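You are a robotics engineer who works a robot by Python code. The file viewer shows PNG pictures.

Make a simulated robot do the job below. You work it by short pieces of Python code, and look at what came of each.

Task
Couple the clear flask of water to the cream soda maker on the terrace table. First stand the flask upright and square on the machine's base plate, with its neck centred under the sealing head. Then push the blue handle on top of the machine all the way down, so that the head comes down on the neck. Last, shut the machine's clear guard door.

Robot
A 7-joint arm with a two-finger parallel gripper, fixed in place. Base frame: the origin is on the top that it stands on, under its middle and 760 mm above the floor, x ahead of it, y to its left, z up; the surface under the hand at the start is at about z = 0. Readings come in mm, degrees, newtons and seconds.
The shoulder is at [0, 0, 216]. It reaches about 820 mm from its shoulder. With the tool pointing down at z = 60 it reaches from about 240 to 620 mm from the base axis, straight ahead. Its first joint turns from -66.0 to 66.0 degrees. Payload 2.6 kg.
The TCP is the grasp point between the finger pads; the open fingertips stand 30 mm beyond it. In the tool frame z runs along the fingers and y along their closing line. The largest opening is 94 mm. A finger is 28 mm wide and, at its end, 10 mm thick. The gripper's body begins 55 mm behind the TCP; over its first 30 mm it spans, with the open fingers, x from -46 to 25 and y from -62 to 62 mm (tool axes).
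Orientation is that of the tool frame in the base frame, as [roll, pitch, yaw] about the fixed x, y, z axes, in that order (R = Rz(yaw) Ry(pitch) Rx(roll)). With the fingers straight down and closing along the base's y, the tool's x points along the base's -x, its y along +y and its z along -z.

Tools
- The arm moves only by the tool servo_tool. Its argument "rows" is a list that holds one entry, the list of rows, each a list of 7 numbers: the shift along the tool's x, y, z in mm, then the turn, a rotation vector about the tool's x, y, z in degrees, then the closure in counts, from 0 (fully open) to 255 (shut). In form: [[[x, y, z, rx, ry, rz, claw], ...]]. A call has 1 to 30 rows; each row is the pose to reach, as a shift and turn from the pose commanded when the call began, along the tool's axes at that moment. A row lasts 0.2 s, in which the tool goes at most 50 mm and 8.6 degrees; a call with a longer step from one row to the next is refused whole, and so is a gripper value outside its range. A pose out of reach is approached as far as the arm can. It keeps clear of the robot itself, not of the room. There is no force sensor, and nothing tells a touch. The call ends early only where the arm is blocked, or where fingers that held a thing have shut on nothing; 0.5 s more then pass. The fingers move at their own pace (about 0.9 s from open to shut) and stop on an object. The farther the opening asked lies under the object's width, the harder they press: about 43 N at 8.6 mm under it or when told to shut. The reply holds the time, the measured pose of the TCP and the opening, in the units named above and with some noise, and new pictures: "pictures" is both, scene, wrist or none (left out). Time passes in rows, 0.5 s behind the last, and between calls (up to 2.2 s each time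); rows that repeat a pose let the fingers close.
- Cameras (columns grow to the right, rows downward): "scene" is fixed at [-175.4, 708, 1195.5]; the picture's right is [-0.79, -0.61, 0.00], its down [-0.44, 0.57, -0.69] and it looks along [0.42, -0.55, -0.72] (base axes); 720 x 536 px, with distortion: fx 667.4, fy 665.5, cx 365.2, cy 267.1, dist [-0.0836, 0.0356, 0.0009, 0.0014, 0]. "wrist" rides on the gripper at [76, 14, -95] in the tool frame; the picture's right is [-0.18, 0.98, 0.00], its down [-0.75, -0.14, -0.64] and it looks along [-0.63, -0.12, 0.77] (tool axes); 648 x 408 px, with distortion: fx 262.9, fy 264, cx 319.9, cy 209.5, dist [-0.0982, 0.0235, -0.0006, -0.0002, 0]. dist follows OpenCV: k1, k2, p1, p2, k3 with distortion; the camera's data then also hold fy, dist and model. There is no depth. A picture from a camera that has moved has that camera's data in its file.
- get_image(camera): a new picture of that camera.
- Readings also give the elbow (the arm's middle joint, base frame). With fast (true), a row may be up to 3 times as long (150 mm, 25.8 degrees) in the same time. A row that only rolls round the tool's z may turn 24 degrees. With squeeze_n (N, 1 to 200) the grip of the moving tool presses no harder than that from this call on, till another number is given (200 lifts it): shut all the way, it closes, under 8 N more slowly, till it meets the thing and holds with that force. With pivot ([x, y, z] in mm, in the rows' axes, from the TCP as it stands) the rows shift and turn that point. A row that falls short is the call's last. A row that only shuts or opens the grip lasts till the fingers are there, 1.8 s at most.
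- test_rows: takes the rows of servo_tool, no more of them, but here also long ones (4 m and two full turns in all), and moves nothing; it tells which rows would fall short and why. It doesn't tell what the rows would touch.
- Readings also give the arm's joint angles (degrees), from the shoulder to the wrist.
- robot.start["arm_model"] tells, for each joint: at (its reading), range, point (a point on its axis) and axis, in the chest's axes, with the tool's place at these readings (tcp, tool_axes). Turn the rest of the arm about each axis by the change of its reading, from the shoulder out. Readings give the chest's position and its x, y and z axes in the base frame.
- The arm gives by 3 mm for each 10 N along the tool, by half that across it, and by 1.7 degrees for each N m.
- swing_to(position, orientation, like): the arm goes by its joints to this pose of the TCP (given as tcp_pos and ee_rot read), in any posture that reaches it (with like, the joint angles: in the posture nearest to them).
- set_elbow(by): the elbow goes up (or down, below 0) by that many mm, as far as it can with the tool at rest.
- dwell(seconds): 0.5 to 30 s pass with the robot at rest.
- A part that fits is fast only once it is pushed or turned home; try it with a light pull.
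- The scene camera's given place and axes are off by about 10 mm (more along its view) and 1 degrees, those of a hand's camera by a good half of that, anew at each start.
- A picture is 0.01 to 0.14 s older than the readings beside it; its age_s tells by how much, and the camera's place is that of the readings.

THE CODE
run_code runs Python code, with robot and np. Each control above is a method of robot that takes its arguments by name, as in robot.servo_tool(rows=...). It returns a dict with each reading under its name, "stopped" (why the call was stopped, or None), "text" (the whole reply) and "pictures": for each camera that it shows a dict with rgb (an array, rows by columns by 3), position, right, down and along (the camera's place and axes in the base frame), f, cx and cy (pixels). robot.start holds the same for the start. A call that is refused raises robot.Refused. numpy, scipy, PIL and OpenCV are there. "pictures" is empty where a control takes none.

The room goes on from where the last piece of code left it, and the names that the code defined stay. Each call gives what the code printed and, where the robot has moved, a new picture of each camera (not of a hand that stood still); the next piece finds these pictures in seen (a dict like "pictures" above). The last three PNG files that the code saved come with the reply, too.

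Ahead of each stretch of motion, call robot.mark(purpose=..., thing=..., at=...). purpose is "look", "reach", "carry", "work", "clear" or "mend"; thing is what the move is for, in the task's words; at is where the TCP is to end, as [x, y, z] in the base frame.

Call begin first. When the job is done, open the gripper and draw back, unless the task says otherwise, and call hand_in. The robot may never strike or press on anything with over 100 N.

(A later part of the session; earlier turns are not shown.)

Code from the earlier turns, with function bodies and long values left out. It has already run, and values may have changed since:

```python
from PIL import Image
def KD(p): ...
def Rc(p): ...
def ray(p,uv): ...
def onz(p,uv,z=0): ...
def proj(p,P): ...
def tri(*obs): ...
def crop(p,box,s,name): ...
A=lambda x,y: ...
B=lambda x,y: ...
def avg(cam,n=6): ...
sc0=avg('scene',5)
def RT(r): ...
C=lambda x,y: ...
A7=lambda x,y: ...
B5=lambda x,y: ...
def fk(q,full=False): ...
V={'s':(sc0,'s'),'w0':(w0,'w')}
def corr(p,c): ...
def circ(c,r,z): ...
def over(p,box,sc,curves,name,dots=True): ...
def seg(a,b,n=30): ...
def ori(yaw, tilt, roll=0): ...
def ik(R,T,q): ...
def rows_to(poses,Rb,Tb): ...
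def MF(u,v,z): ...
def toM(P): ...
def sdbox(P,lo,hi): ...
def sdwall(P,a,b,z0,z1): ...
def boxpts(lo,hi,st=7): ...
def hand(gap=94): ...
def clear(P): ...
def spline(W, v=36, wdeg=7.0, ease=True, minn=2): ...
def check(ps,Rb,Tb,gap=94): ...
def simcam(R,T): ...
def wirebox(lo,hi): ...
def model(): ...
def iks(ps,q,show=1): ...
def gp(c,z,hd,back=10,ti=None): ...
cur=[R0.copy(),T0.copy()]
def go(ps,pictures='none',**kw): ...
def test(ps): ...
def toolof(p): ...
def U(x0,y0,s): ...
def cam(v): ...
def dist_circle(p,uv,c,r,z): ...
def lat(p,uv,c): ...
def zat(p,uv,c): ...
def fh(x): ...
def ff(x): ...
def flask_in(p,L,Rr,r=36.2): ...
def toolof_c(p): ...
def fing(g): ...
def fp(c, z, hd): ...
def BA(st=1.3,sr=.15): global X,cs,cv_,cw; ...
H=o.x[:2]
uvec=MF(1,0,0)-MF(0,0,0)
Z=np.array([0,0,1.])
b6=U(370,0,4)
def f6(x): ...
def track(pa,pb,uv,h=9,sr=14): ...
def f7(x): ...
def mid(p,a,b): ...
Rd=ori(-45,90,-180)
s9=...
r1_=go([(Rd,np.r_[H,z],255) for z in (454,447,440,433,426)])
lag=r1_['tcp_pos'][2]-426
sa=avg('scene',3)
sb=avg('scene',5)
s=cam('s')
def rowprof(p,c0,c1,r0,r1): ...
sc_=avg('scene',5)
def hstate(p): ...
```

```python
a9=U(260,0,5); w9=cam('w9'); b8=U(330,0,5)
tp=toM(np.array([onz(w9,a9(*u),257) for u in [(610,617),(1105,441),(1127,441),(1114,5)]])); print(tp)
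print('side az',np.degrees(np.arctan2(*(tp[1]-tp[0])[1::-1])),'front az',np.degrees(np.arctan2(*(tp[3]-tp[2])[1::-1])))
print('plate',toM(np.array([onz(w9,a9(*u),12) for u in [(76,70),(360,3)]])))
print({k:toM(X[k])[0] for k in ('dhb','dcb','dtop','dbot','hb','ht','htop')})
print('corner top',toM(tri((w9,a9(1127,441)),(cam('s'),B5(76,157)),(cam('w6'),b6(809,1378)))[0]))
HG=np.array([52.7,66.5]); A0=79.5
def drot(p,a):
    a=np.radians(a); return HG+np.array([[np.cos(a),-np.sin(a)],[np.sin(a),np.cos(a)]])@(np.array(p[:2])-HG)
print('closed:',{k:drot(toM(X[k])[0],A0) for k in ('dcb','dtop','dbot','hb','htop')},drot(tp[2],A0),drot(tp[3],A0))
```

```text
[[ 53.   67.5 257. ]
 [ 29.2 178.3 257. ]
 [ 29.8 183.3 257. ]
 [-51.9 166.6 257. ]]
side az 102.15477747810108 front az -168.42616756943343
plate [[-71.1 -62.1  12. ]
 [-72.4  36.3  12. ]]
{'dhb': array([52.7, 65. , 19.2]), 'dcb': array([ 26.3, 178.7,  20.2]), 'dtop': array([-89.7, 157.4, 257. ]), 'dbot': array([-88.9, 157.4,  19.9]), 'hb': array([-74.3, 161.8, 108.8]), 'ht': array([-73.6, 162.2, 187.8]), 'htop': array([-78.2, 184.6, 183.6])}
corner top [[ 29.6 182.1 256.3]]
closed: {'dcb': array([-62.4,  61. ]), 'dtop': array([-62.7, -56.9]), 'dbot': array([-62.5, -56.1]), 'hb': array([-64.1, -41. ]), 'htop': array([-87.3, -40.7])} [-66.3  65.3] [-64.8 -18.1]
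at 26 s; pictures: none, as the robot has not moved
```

```python
HG=np.array([53.,64.5]); A0=78.2; C0=np.array([-68.,163.3]); DT=58
def dpose(a,gap=0,z=230):
    c=drot(C0,a); nh=-45-A0+a; dl=28*max(0,1-a/A0); hd=nh+dl
    n=np.array([np.cos(np.radians(nh)),np.sin(np.radians(nh)),0]); R=ori(hd,DT,-180)
    P=MF(c[0],c[1],z)-n*(gap+9*np.sin(np.radians(dl)))-R@[-13.5,0,29.5]
    return [*P,hd,DT,-180,255]
pre=dpose(0,14); print(np.array(pre),np.array(dpose(A0)))
Wi=[[*cur[1],-45,90,-180,255],[H[0]+1,H[1]+3,436,-45,90,-180,255],[432,135,425,-62,80,-180,255],[pre[0]+6,pre[1]+10,335,-85,65,-180,255],pre]
pi_=spline(Wi,v=34,wdeg=6.5); check(pi_,*cur,0)
pj=spline([pre]+[dpose(a) for a in np.linspace(0,73,13)],v=14,wdeg=4); check(pj,*pi_[-1][:2],0)
if test(pi_+pj):
    robot.mark(purpose='reach',thing='clear guard door',at=[float(x) for x in pre[:3]])
    ri=go(pi_); V['w11']=(avg('wrist',4),'w'); s11=avg('scene',5); hstate(s11)
    crop(s11,(200,190,400,400),5,'a.png')
```

```text
[ 467.7  241.2  247.9  -95.2   58.  -180.   255. ] [ 296.5   79.1  247.9  -45.    58.  -180.   255. ]
n 13 {'head': (35, 0), 'col': (77, 0), 'bar': (-8, 1), 'plate': (242, 12), 'flask': (171, 12), 'door': (11, 12), 'table': (215, 12)}
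max step 40.5 7.6
n 19 {'head': (30, 18), 'col': (152, 18), 'bar': (112, 18), 'plate': (206, 18), 'flask': (62, 18), 'door': (0, 2), 'table': (215, 0)}
max step 14.1 3.3
would fall short: row 4, 5, 6 (row 4: joint 6 at its end (1 is at the shoulder); short by 58.0 mm and 9.0 degrees; another posture of the arm reaches the last pose)
at 26 s; pictures: scene, wrist
```

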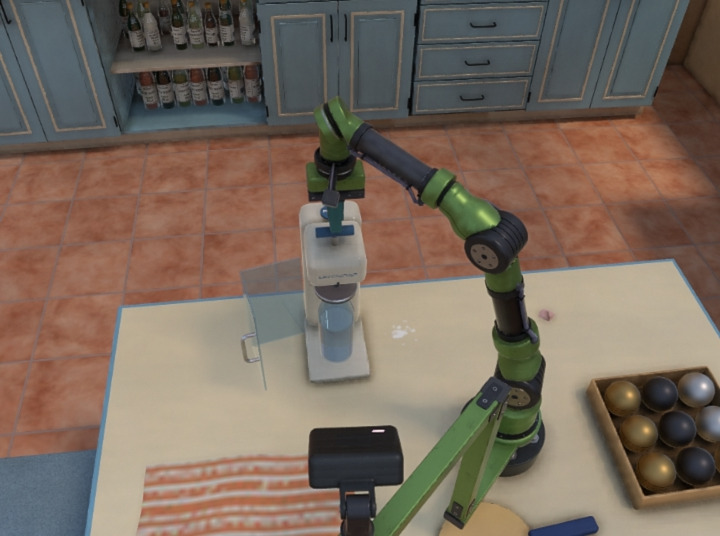

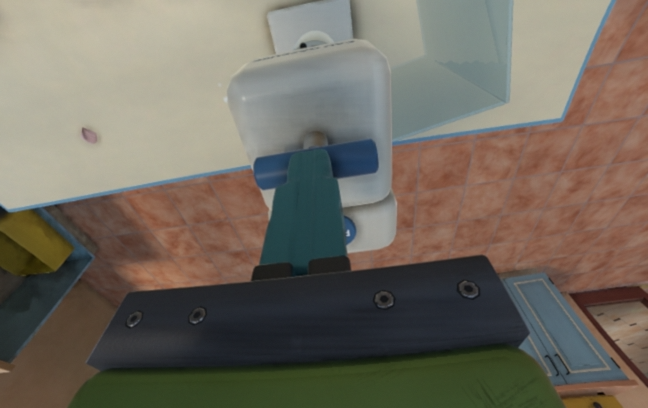

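```python
def dpose(a,gap=0,z=230):
    c=drot(C0,a); nh=-45-A0+a; dl=40*max(0,1-a/A0); hd=nh+dl
    n=np.array([np.cos(np.radians(nh)),np.sin(np.radians(nh)),0]); R=ori(hd,DT,-180)
    P=MF(c[0],c[1],z)-n*(gap+9*np.sin(np.radians(dl)))-R@[-13.5,0,29.5]
    return [*P,hd,DT,-180,255]
DT=55; pre=dpose(0,15)
Wi=[[*cur[1],-45,90,-180,255],[H[0],H[1]+2,432,-45,88,-180,255],[410,125,405,-50,72,-180,255],[455,228,318,-70,59,-180,255],pre]
pi_=spline(Wi,v=32,wdeg=6.5); check(pi_,*cur,0)
for R,T,g in pi_[:6]: print(toM(T+R@[0,0,30]))
pj=spline([pre]+[dpose(a) for a in np.linspace(0,73,13)],v=14,wdeg=4); check(pj,*pi_[-1][:2],0)
if test(pi_) and test(pi_+pj):
    robot.mark(purpose='reach',thing='clear guard door',at=[float(x) for x in pre[:3]])
    ri=go(pi_); V['w11']=(avg('wrist',4),'w'); s11=avg('scene',5); hstate(s11)
    crop(s11,(200,190,400,400),5,'a.png')
```

```text
n 13 {'head': (26, 4), 'col': (76, 0), 'bar': (-9, 0), 'plate': (240, 12), 'flask': (171, 12), 'door': (11, 11), 'table': (214, 12)}
max step 36.5 6.2
[[  0.    0.2 383.8]]
[[ -0.9   2.5 401.8]]
[[-10.1  20.7 396.8]]
[[-25.2  50.4 387.3]]
[[-38.5  78.1 376.5]]
[[-48.1 101.5 364.2]]
n 19 {'head': (32, 18), 'col': (152, 18), 'bar': (118, 18), 'plate': (205, 18), 'flask': (63, 18), 'door': (0, 2), 'table': (214, 0)}
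max step 13.9 2.4
every row is in reach
every row is in reach
time: 28.8
tcp_pos: [464.6, 242.0, 247.8]
ee_rot: [179.8, 34.9, 96.9]
finger_gap: 0.0
joint angles: [-45.6, 55.2, -23.6, 34.6, -63.8, 135.1, 59.6]
elbow: [197.5, 183.7, 372.4]
joints allow a turn about the tool's z of: [120.0, -230.0]
chest position: [1.4, -0.2, 215.9]
chest axes: [[1.0, 0.0, 0.0], [0.0, 1.0, 0.0], [0.0, 0.0, 1.0]]
err [ 1.2 -2.1  1.4] [ 0.1 -0.2  0.2]
[ 70  70  70  75 119 139  89  64  53  53  62  71] bar z 369.24442002090325
at 29 s; pictures: scene, wrist, a.png
```

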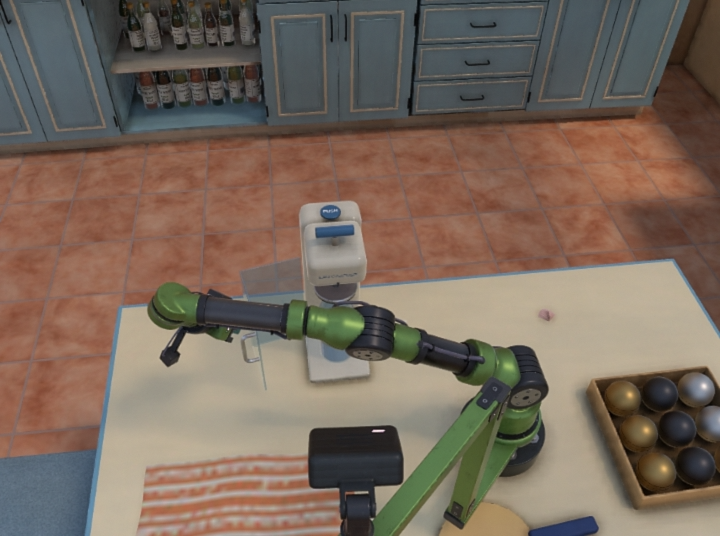

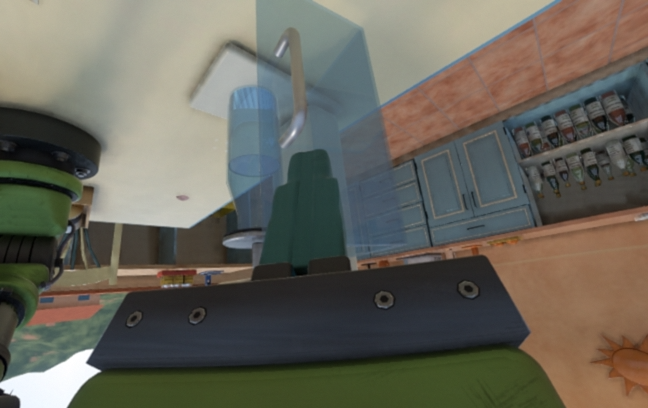

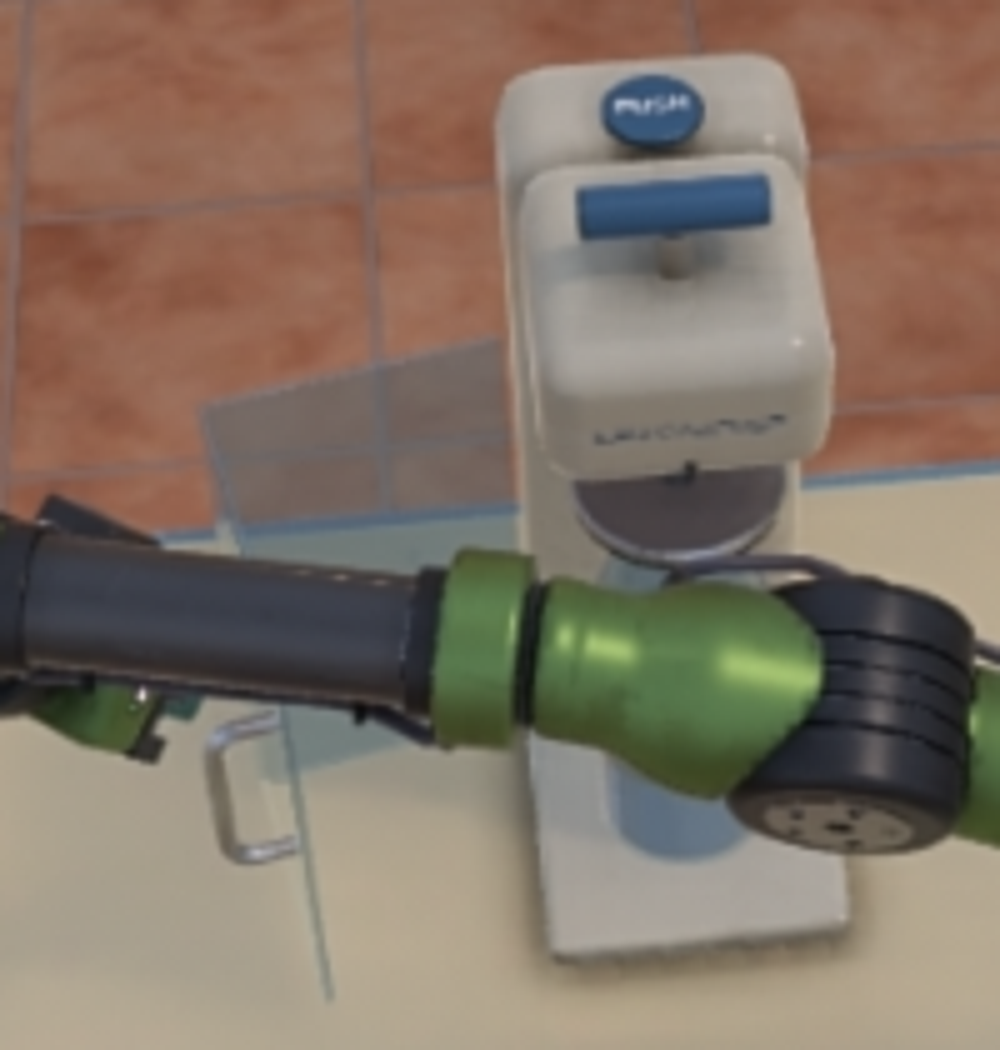

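```python
crop(V['w11'][0],(205,150,305,275),9,'a.png')
over(cam('w11'),(205,150,305,275),9,[circ(H,23,213.2),circ(H,41.7,214.5),circ(H,34,118.5)],'b.png')
```

```text
at 29 s; pictures: a.png, b.png
```

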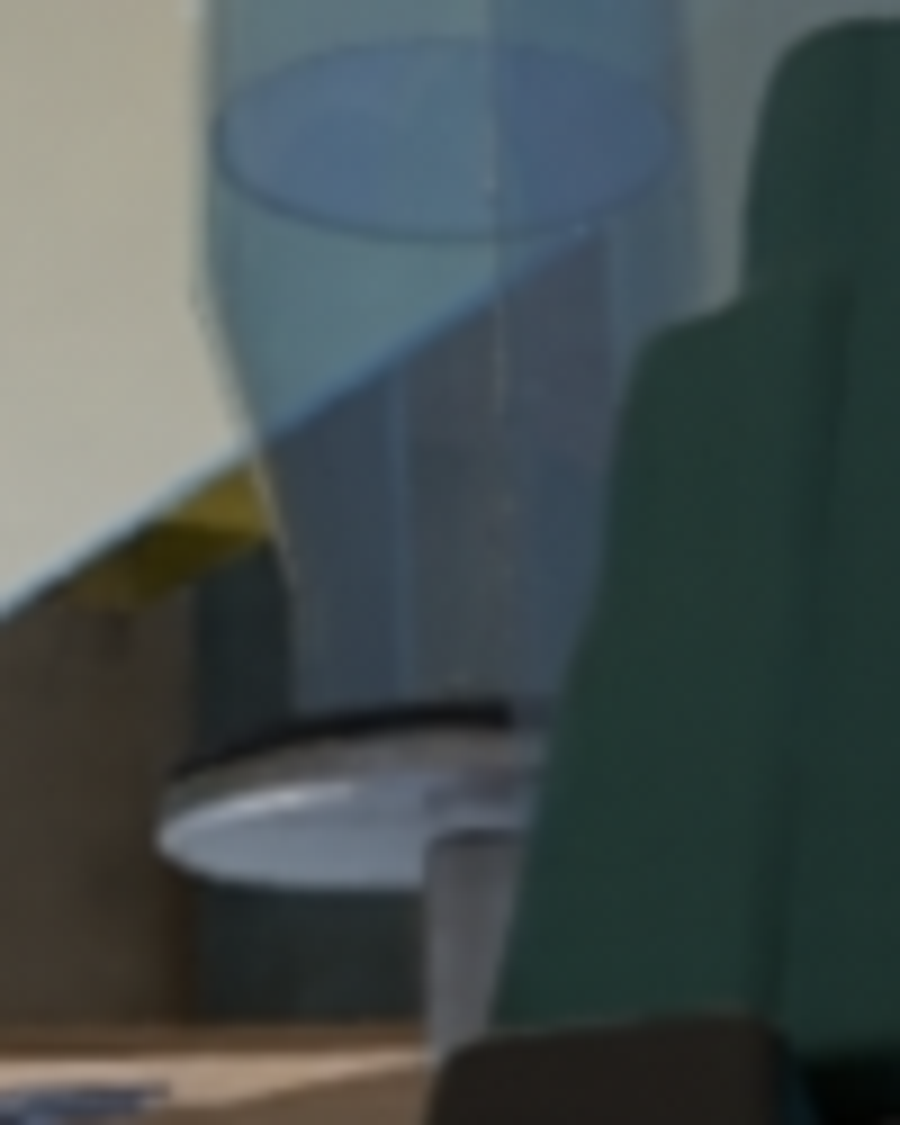

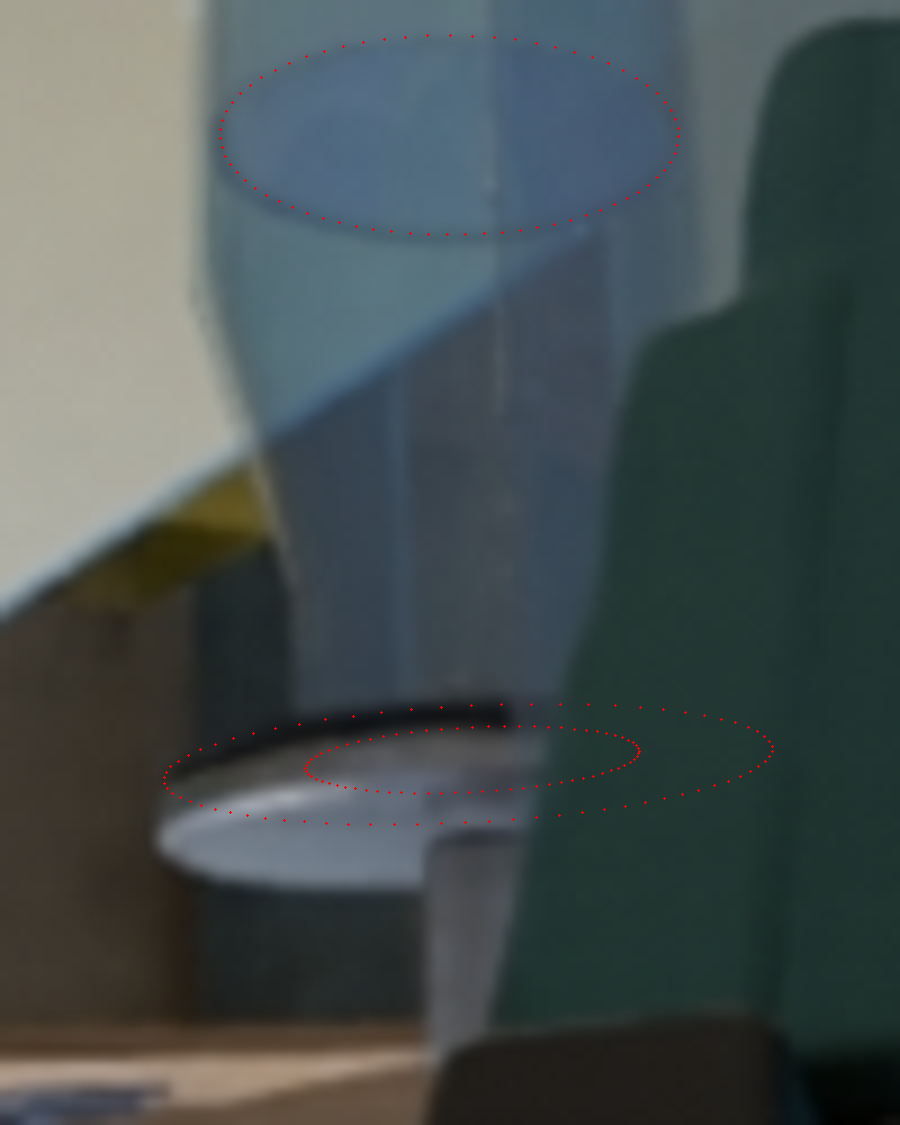

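```python
if test(pj):
    robot.mark(purpose='work',thing='clear guard door',at=[float(x) for x in dpose(A0)[:3]])
    rj=go(pj); V['w12']=(avg('wrist',4),'w'); s12=avg('scene',6)
    def dwire(a):
        g=lambda k,z:MF(*drot(toM(X[k])[0],a),z)
        return [seg(g('dhb',20),g('dcb',20)),seg(g('dcb',20),g('dbot',20)),seg(g('dbot',20),g('dtop',257)),seg(g('dcb',257),g('dtop',257)),seg(g('dcb',257),g('dhb',257)),seg(g('dcb',20),g('dcb',257)),g('hb',108.8),g('ht',187.8)]
    crop(s12,(280,220,400,400),6,'a.png')
    over(dict(cam('s'),rgb=s12['rgb']),(280,220,400,400),6,dwire(73),'b.png')
    over(cam('w12'),(100,0,548,300),3,dwire(73),'c.png')
```

```text
every row is in reach
time: 32.9
tcp_pos: [296.8, 93.6, 247.0]
ee_rot: [179.8, 34.9, 132.6]
finger_gap: 0.0
joint angles: [-51.0, -6.4, -11.3, 123.4, -62.2, 78.8, 82.4]
elbow: [-0.4, -9.1, 528.6]
joints allow a turn about the tool's z of: [90.0, -250.0]
chest position: [1.4, -0.2, 215.9]
chest axes: [[1.0, 0.0, 0.0], [0.0, 1.0, 0.0], [0.0, 0.0, 1.0]]
err [-1.8 -1.3  0.6] [ 0.2 -0.1  0.3]
at 33 s; pictures: scene, wrist, a.png, b.png, c.png
```

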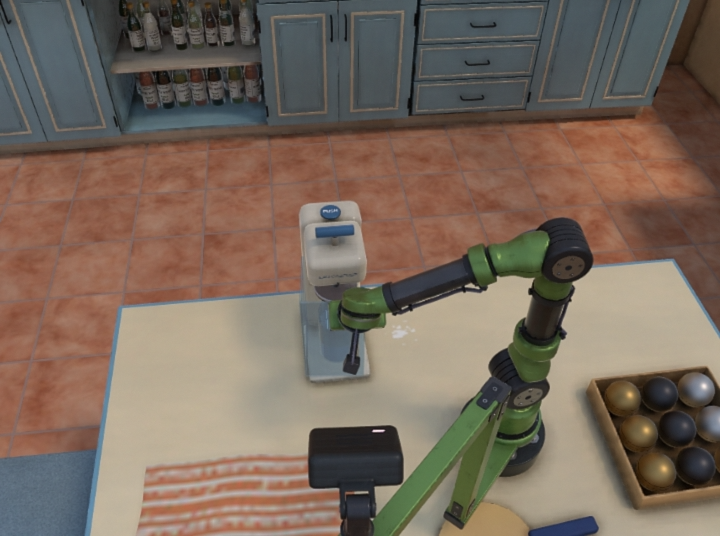

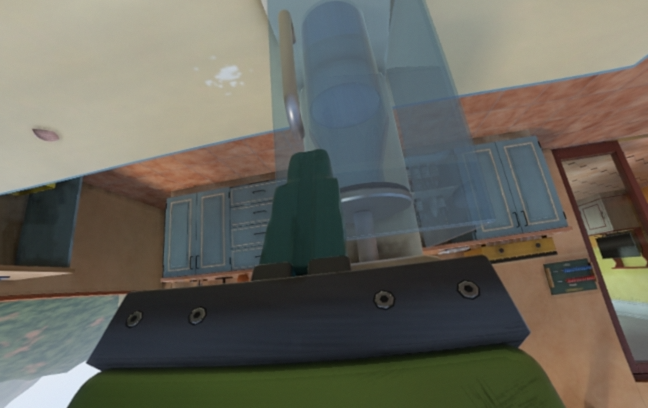

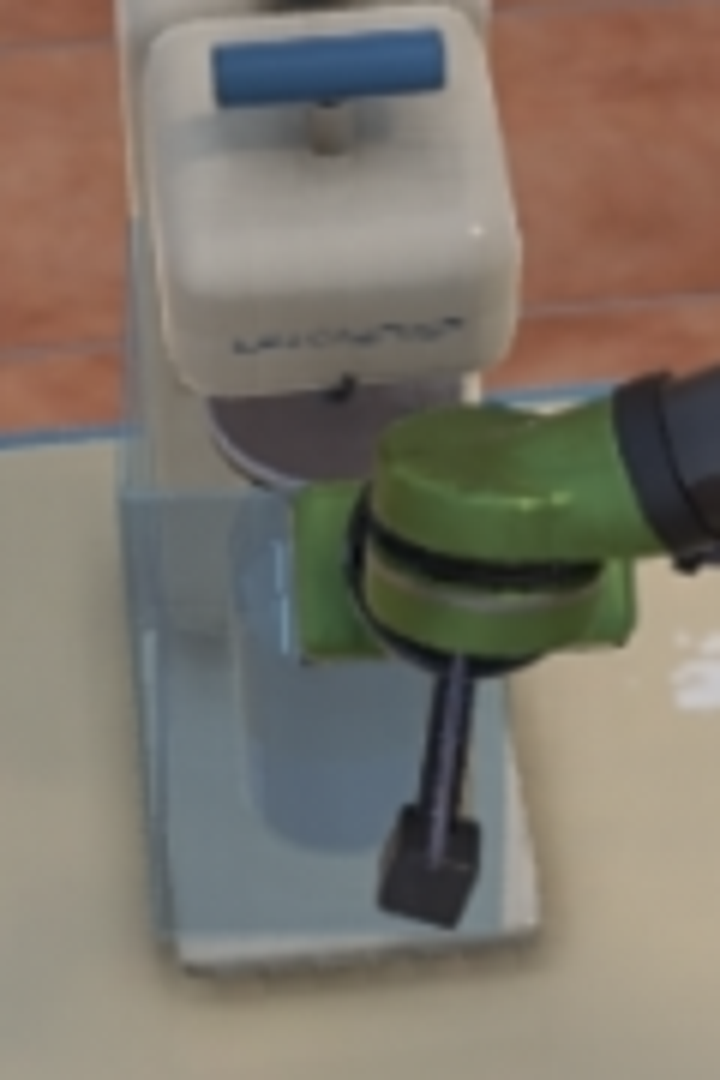

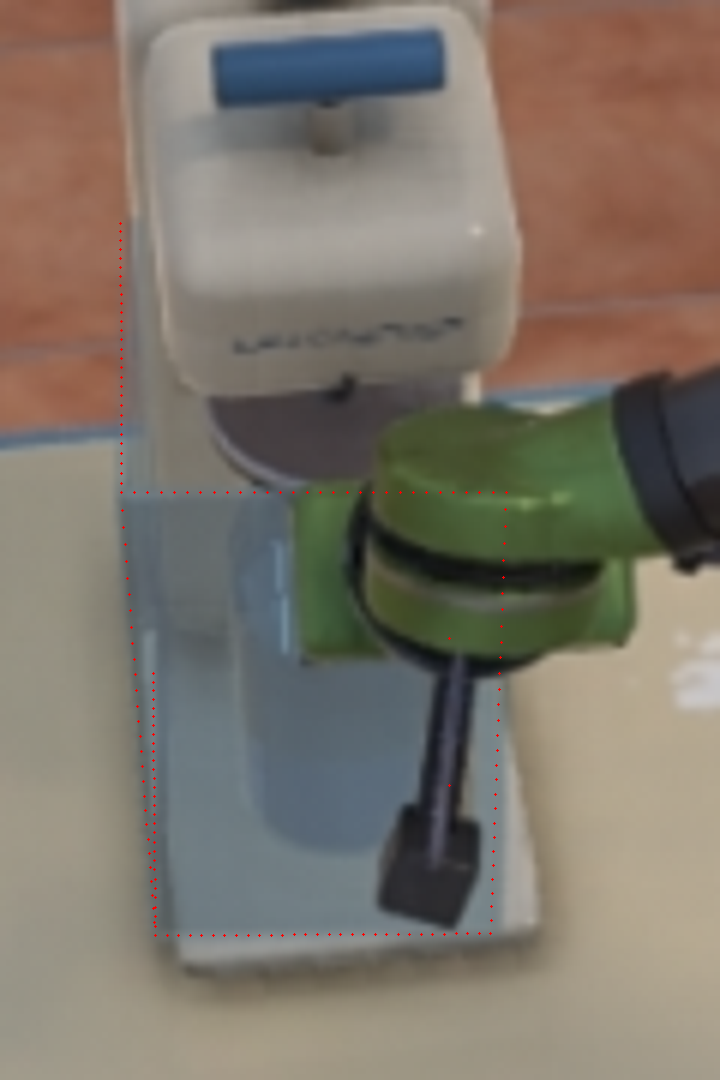

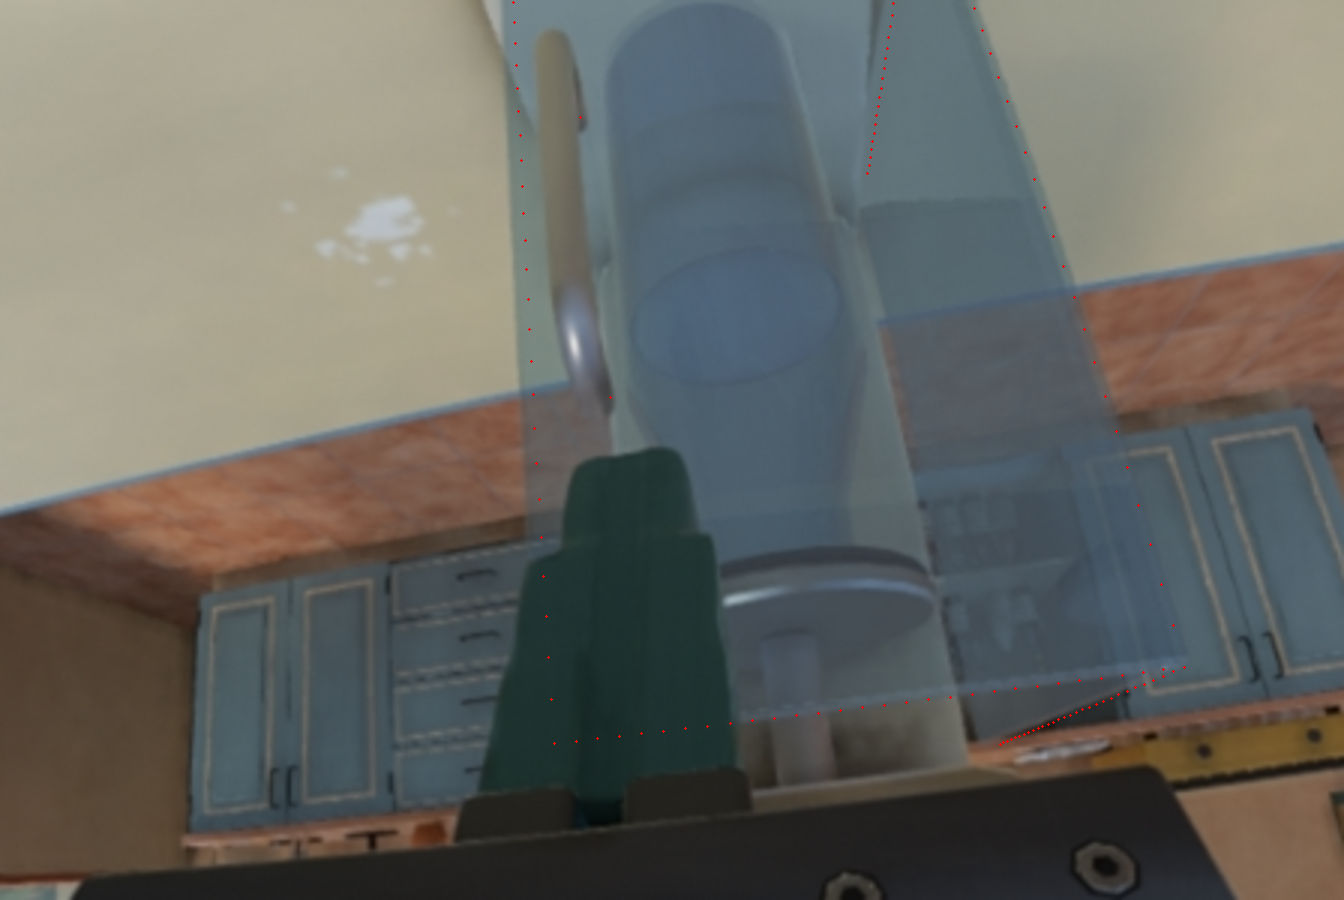

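```python
def P_(w): return (ori(*w[3:6]),np.array(w[:3]),w[6])
rk=go([P_(dpose(a)) for a in (75,77,78.5,79.6)]); V['w13']=(avg('wrist',4),'w'); s13=avg('scene',8)
def edge_angle(p,show=True):
    g=p['rgb'].astype(float); d=g[:,:,0]; out=[]
    for c in list(range(314,338))+list(range(360,364)):
        col=d[362:379,c]; gr=np.diff(col); i=int(np.argmax(gr)); w_=np.clip(gr[max(i-1,0):i+2],0,None); rr=362+.5+(w_*np.arange(max(i-1,0),max(i-1,0)+len(w_))).sum()/w_.sum()
        out.append(toM(onz(cam('s'),(c,rr),20))[0,:2])
    out=np.array(out); k=np.polyfit(out[:,1],out[:,0],1); print('door edge angle',np.degrees(np.arctan(k[0])),'u at v=0',k[1],'rms',np.std(out[:,0]-np.polyval(k,out[:,1])))
edge_angle(s12);edge_angle(s13)
print(toM(np.array(rk['tcp_pos']))-toM(np.array(rj['tcp_pos'])),toM(np.array(dpose(79.6)[:3]))-toM(np.array(dpose(73)[:3])))
Image.fromarray(np.hstack([np.array(Image.fromarray(x['rgb']).crop((290,220,390,400)).resize((600,1080),Image.BICUBIC)) for x in (s12,s13)])).save('a.png')
```

```text
time: 34.2
tcp_pos: [293.8, 76.0, 247.2]
ee_rot: [179.9, 34.8, 136.5]
finger_gap: 0.0
joint angles: [-50.0, -10.6, -12.2, 127.0, -62.6, 75.7, 79.1]
elbow: [-15.7, -24.8, 526.8]
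joints allow a turn about the tool's z of: [90.0, -250.0]
chest position: [1.4, -0.2, 215.9]
chest axes: [[1.0, 0.0, 0.0], [0.0, 1.0, 0.0], [0.0, 0.0, 1.0]]
err [-1.2  0.5  0.8] [0.2 0.1 0.2]
door edge angle 3.2507155190741153 u at v=0 -70.71526207629435 rms 5.082125788548294
door edge angle -6.045929553210778 u at v=0 -62.06098421047512 rms 1.5618962792764435
[[ 10.3 -14.6   0.2]] [[ 11.2 -16.3   0. ]]
at 34 s; pictures: scene, wrist, a.png
```

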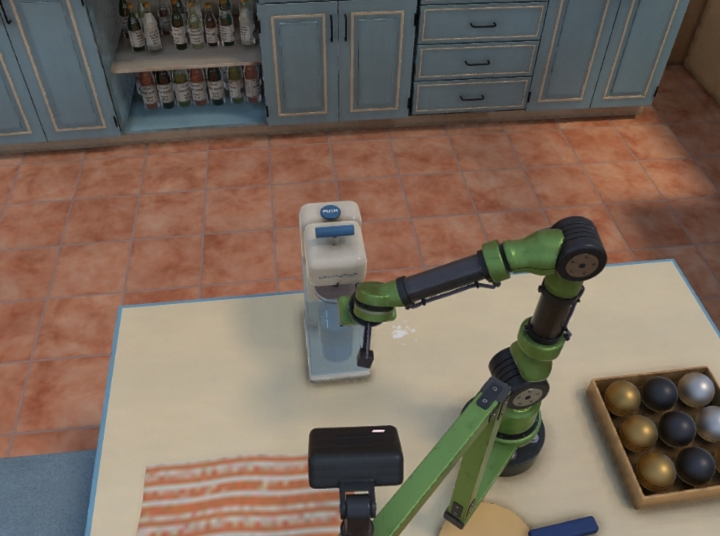

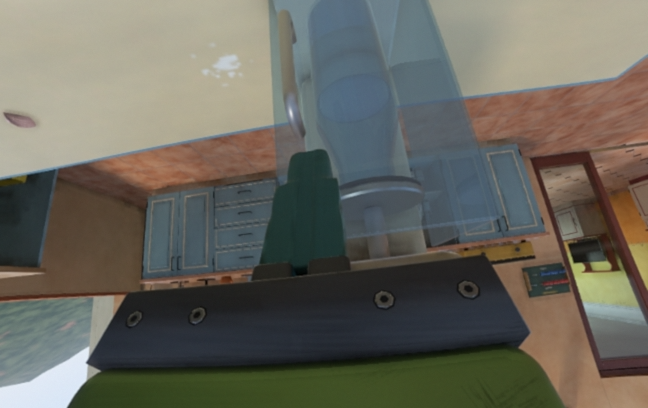

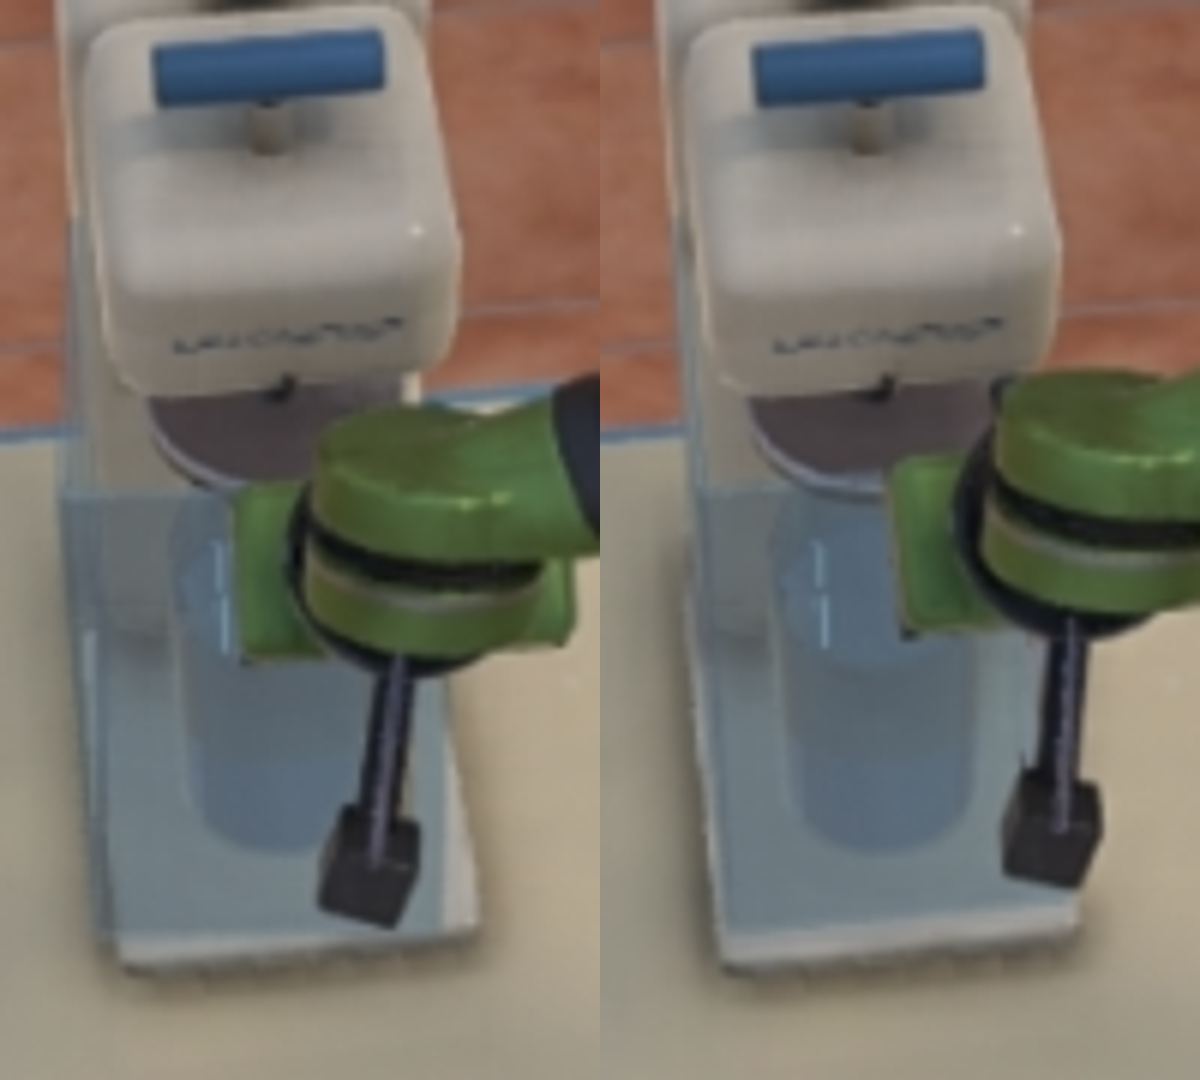

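```python
s13=avg('scene',12)
crop(s13,(300,350,380,390),15,'a.png')
def edge_angle(p,cols):
    g=p['rgb'].astype(float); d=g.mean(2); out=[];pl=[]
    for c in cols:
        r0=int(round(374.8-(c-311)*.09)); col=d[r0-3:r0+4,c]; gr=np.clip(np.diff(col),0,None)**2; rr=r0-3+.5+(gr*np.arange(6)).sum()/gr.sum()
        out.append(toM(onz(cam('s'),(c,rr),20))[0,:2])
        col=d[r0+2:r0+8,c]; gr=np.clip(-np.diff(col),0,None)**2; rr=r0+2+.5+(gr*np.arange(5)).sum()/gr.sum()
        pl.append(toM(onz(cam('s'),(c,rr),12))[0,:2])
    for nm,o_ in (('door',np.array(out)),('plate',np.array(pl))):
        k=np.polyfit(o_[:,1],o_[:,0],1); print(nm,'angle',round(np.degrees(np.arctan(k[0])),2),'u at v=0',round(k[1],1),'rms',round(np.std(o_[:,0]-np.polyval(k,o_[:,1])),2))
edge_angle(s13,range(314,367)); edge_angle(s12,range(314,346))
e=U(190,220,6); print('side top: hinge',toM(onz(cam('s'),e(679,220),257)),'corner',toM(onz(cam('s'),e(692,492),257)),'bottom ends',toM(onz(cam('s'),e(724,932),20)),toM(onz(cam('s'),e(1075,900),20)))
```

```text
door angle -1.65 u at v=0 -64.7 rms 1.33
plate angle -0.18 u at v=0 -72.5 rms 0.34
door angle -0.41 u at v=0 -67.9 rms 1.9
plate angle 0.54 u at v=0 -72.7 rms 0.24
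side top: hinge [[ 53.1  58.5 257. ]] corner [[-64.7  63.1 257. ]] bottom ends [[-63.6  62.5  20. ]] [[-65.  -61.4  20. ]]
at 34 s; pictures: a.png
```

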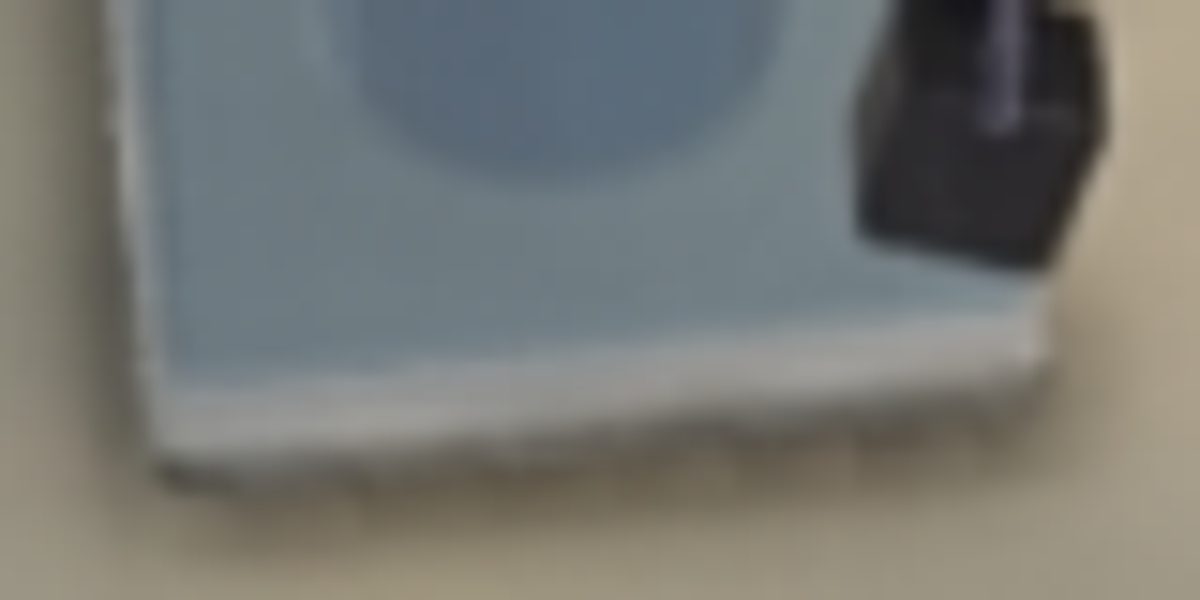

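```python
rl=go([P_(dpose(a)) for a in (80.8,81.9,82.6)]); V['w14']=(avg('wrist',4),'w'); s14=avg('scene',12)
print(toM(np.array(rl['tcp_pos']))-toM(np.array(rk['tcp_pos'])),toM(np.array(dpose(82.6)[:3]))-toM(np.array(dpose(79.6)[:3])))
def edge2(p):
    g=p['rgb'].astype(float); d=g[:,:,0]; out=[]
    for c in range(314,366):
        r0=int(round(375-(c-311)*.105)); col=d[r0-4:r0+4,c]; lv=(col[:2].mean()+col.max())/2; i=int(np.argmax(col>lv)); rr=r0-4+i-1+(lv-col[i-1])/(col[i]-col[i-1])
        if col[0]>90: out.append(toM(onz(cam('s'),(c,rr),20))[0,:2])
    o_=np.array(out);k=np.polyfit(o_[:,1],o_[:,0],1); print('angle',round(np.degrees(np.arctan(k[0])),2),'u',round(k[1],2),'rms',round(np.std(o_[:,0]-np.polyval(k,o_[:,1])),2))
edge2(s13);edge2(s14)
Image.fromarray(np.vstack([np.array(Image.fromarray(x['rgb']).crop((300,350,380,390)).resize((1200,600),Image.BICUBIC)) for x in (s13,s14)])).save('a.png')
print('machine shift',track(s13,s14,(331,213),8,4)[0]-[331,213],track(sc0,s14,(312,381),4,3)[0]-[312,381])
```

```text
time: 35.2
tcp_pos: [292.7, 67.3, 248.1]
ee_rot: [-180.0, 34.8, 139.5]
finger_gap: 0.0
joint angles: [-49.6, -13.0, -13.0, 129.0, -62.9, 73.5, 76.6]
elbow: [-25.3, -35.2, 526.7]
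joints allow a turn about the tool's z of: [90.0, -250.0]
chest position: [1.4, -0.2, 215.9]
chest axes: [[1.0, 0.0, 0.0], [0.0, 1.0, 0.0], [0.0, 0.0, 1.0]]
err [-0.9  1.1  1.7] [0.1 0.2 0.1]
[[ 5.4 -6.9  0.9]] [[ 5.5 -7.6  0. ]]
angle -0.25 u -65.41 rms 0.39
angle -2.41 u -62.06 rms 0.48
machine shift [ 0.7 -1.3] [ 3.  -0.7]
at 35 s; pictures: scene, wrist, a.png
```

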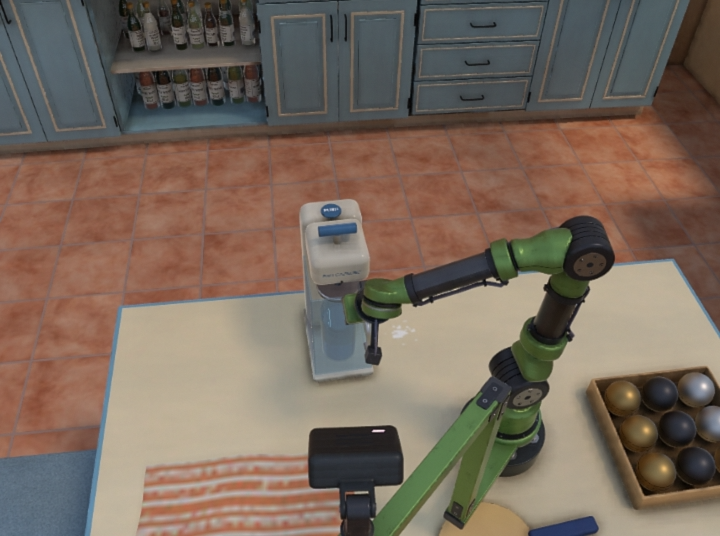

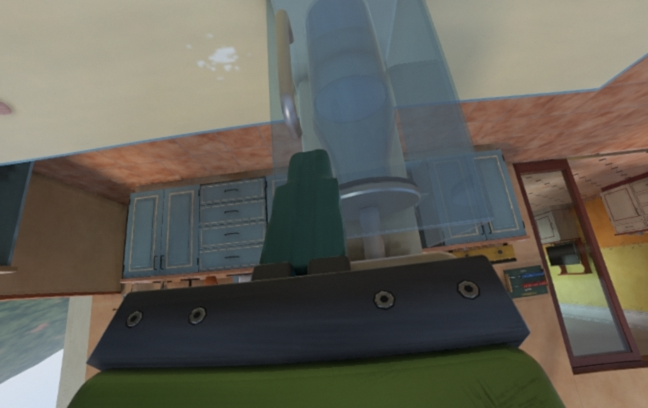

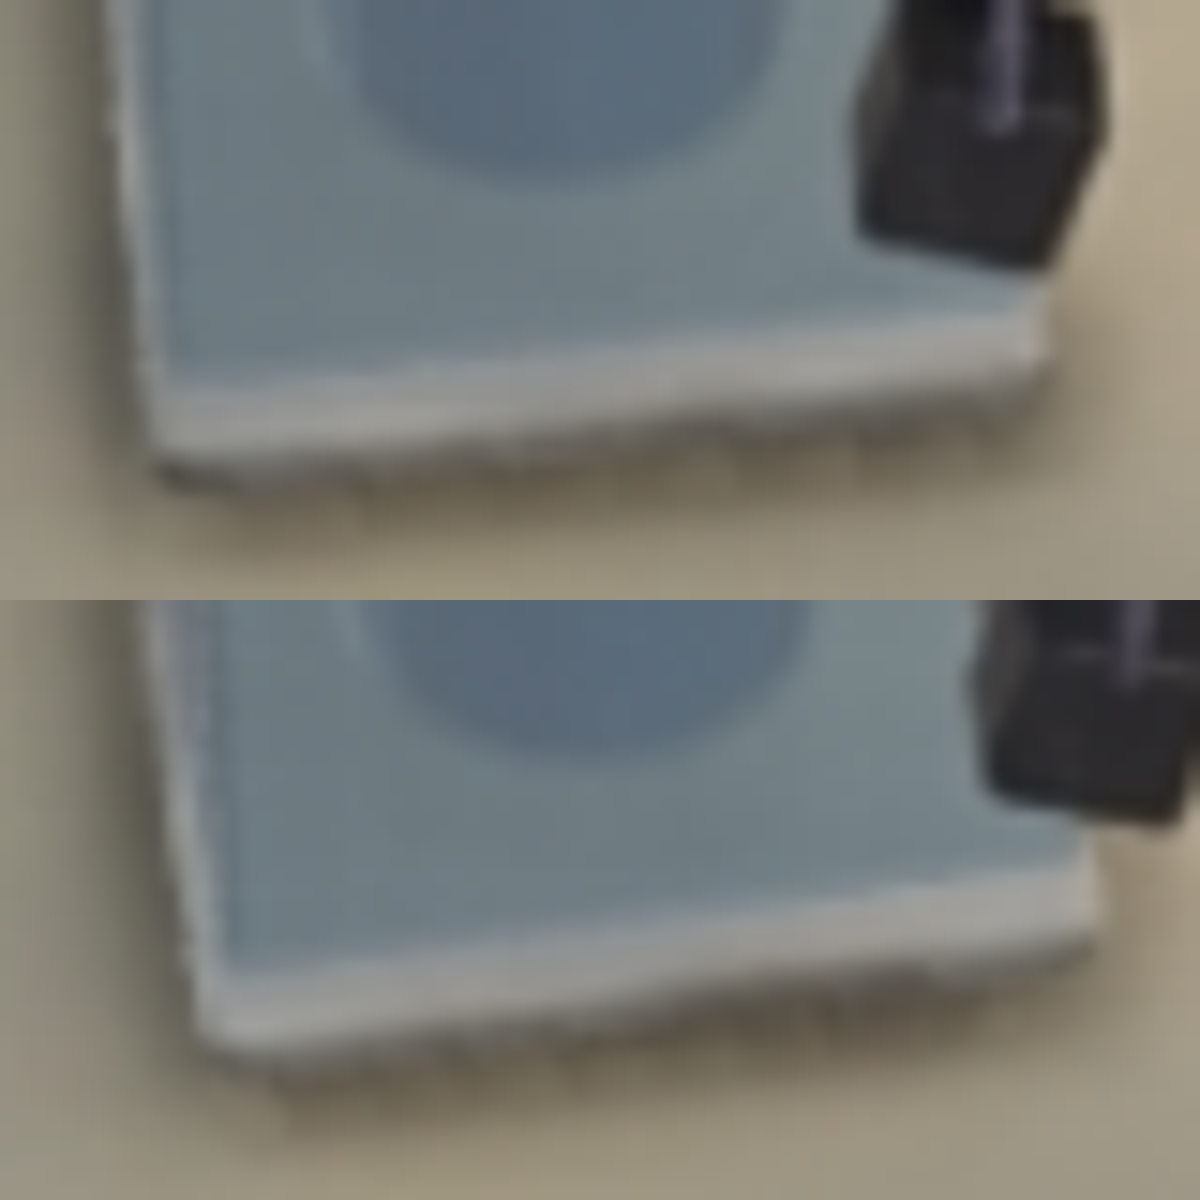

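```python
wl=dpose(82.6); P0=cur[1].copy(); Rl=cur[0]
Wm=[[*(P0-uvec*12),*wl[3:6],255],[*(P0-uvec*38+Z*6),wl[3]+3,55,-180,200],[218,88,300,-22,54,-180,0]]
pm=[(Rl,P0-uvec*2.5,255),(Rl,P0-uvec*6,255),(Rl,P0-uvec*12,255)]+spline(Wm,v=22)
hp=hand(94); print([round(toM(hp@R.T+T)[:,0].max()) for R,T,g in pm],[g for R,T,g in pm])
if test(pm):
    robot.mark(purpose='clear',thing='clear guard door',at=[218,88,300])
    rm=go(pm); V['w15']=(avg('wrist',6),'w'); s15=avg('scene',12); hstate(s15); edge2(s15)
    crop(s15,(285,190,395,395),6,'a.png'); crop(V['w15'][0],(210,0,450,280),5,'b.png')
```

```text
[-58, -61, -67, -76, -91, -98, -103, -107, -108] [255, 255, 255, 240.0, 198.0, 148.0, 90.0, 27.0, 0.0]
every row is in reach
time: 37.4
tcp_pos: [219.5, 87.7, 302.5]
ee_rot: [179.8, 36.0, 157.9]
finger_gap: 93.5
joint angles: [-50.9, -31.7, -0.6, 132.4, -61.0, 84.2, 57.9]
elbow: [-85.9, -107.5, 493.6]
joints allow a turn about the tool's z of: [180.0, -230.0]
chest position: [1.4, -0.2, 215.9]
chest axes: [[1.0, 0.0, 0.0], [0.0, 1.0, 0.0], [0.0, 0.0, 1.0]]
err [ 1.5 -0.3  2.5] [ 0.1 -0.1  0. ]
[ 75  89 106 121  90  79  85  98  98  98 100 101] bar z 372.79685432946724
angle -2.16 u -61.96 rms 0.48
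at 37 s; pictures: scene, wrist, a.png, b.png
```

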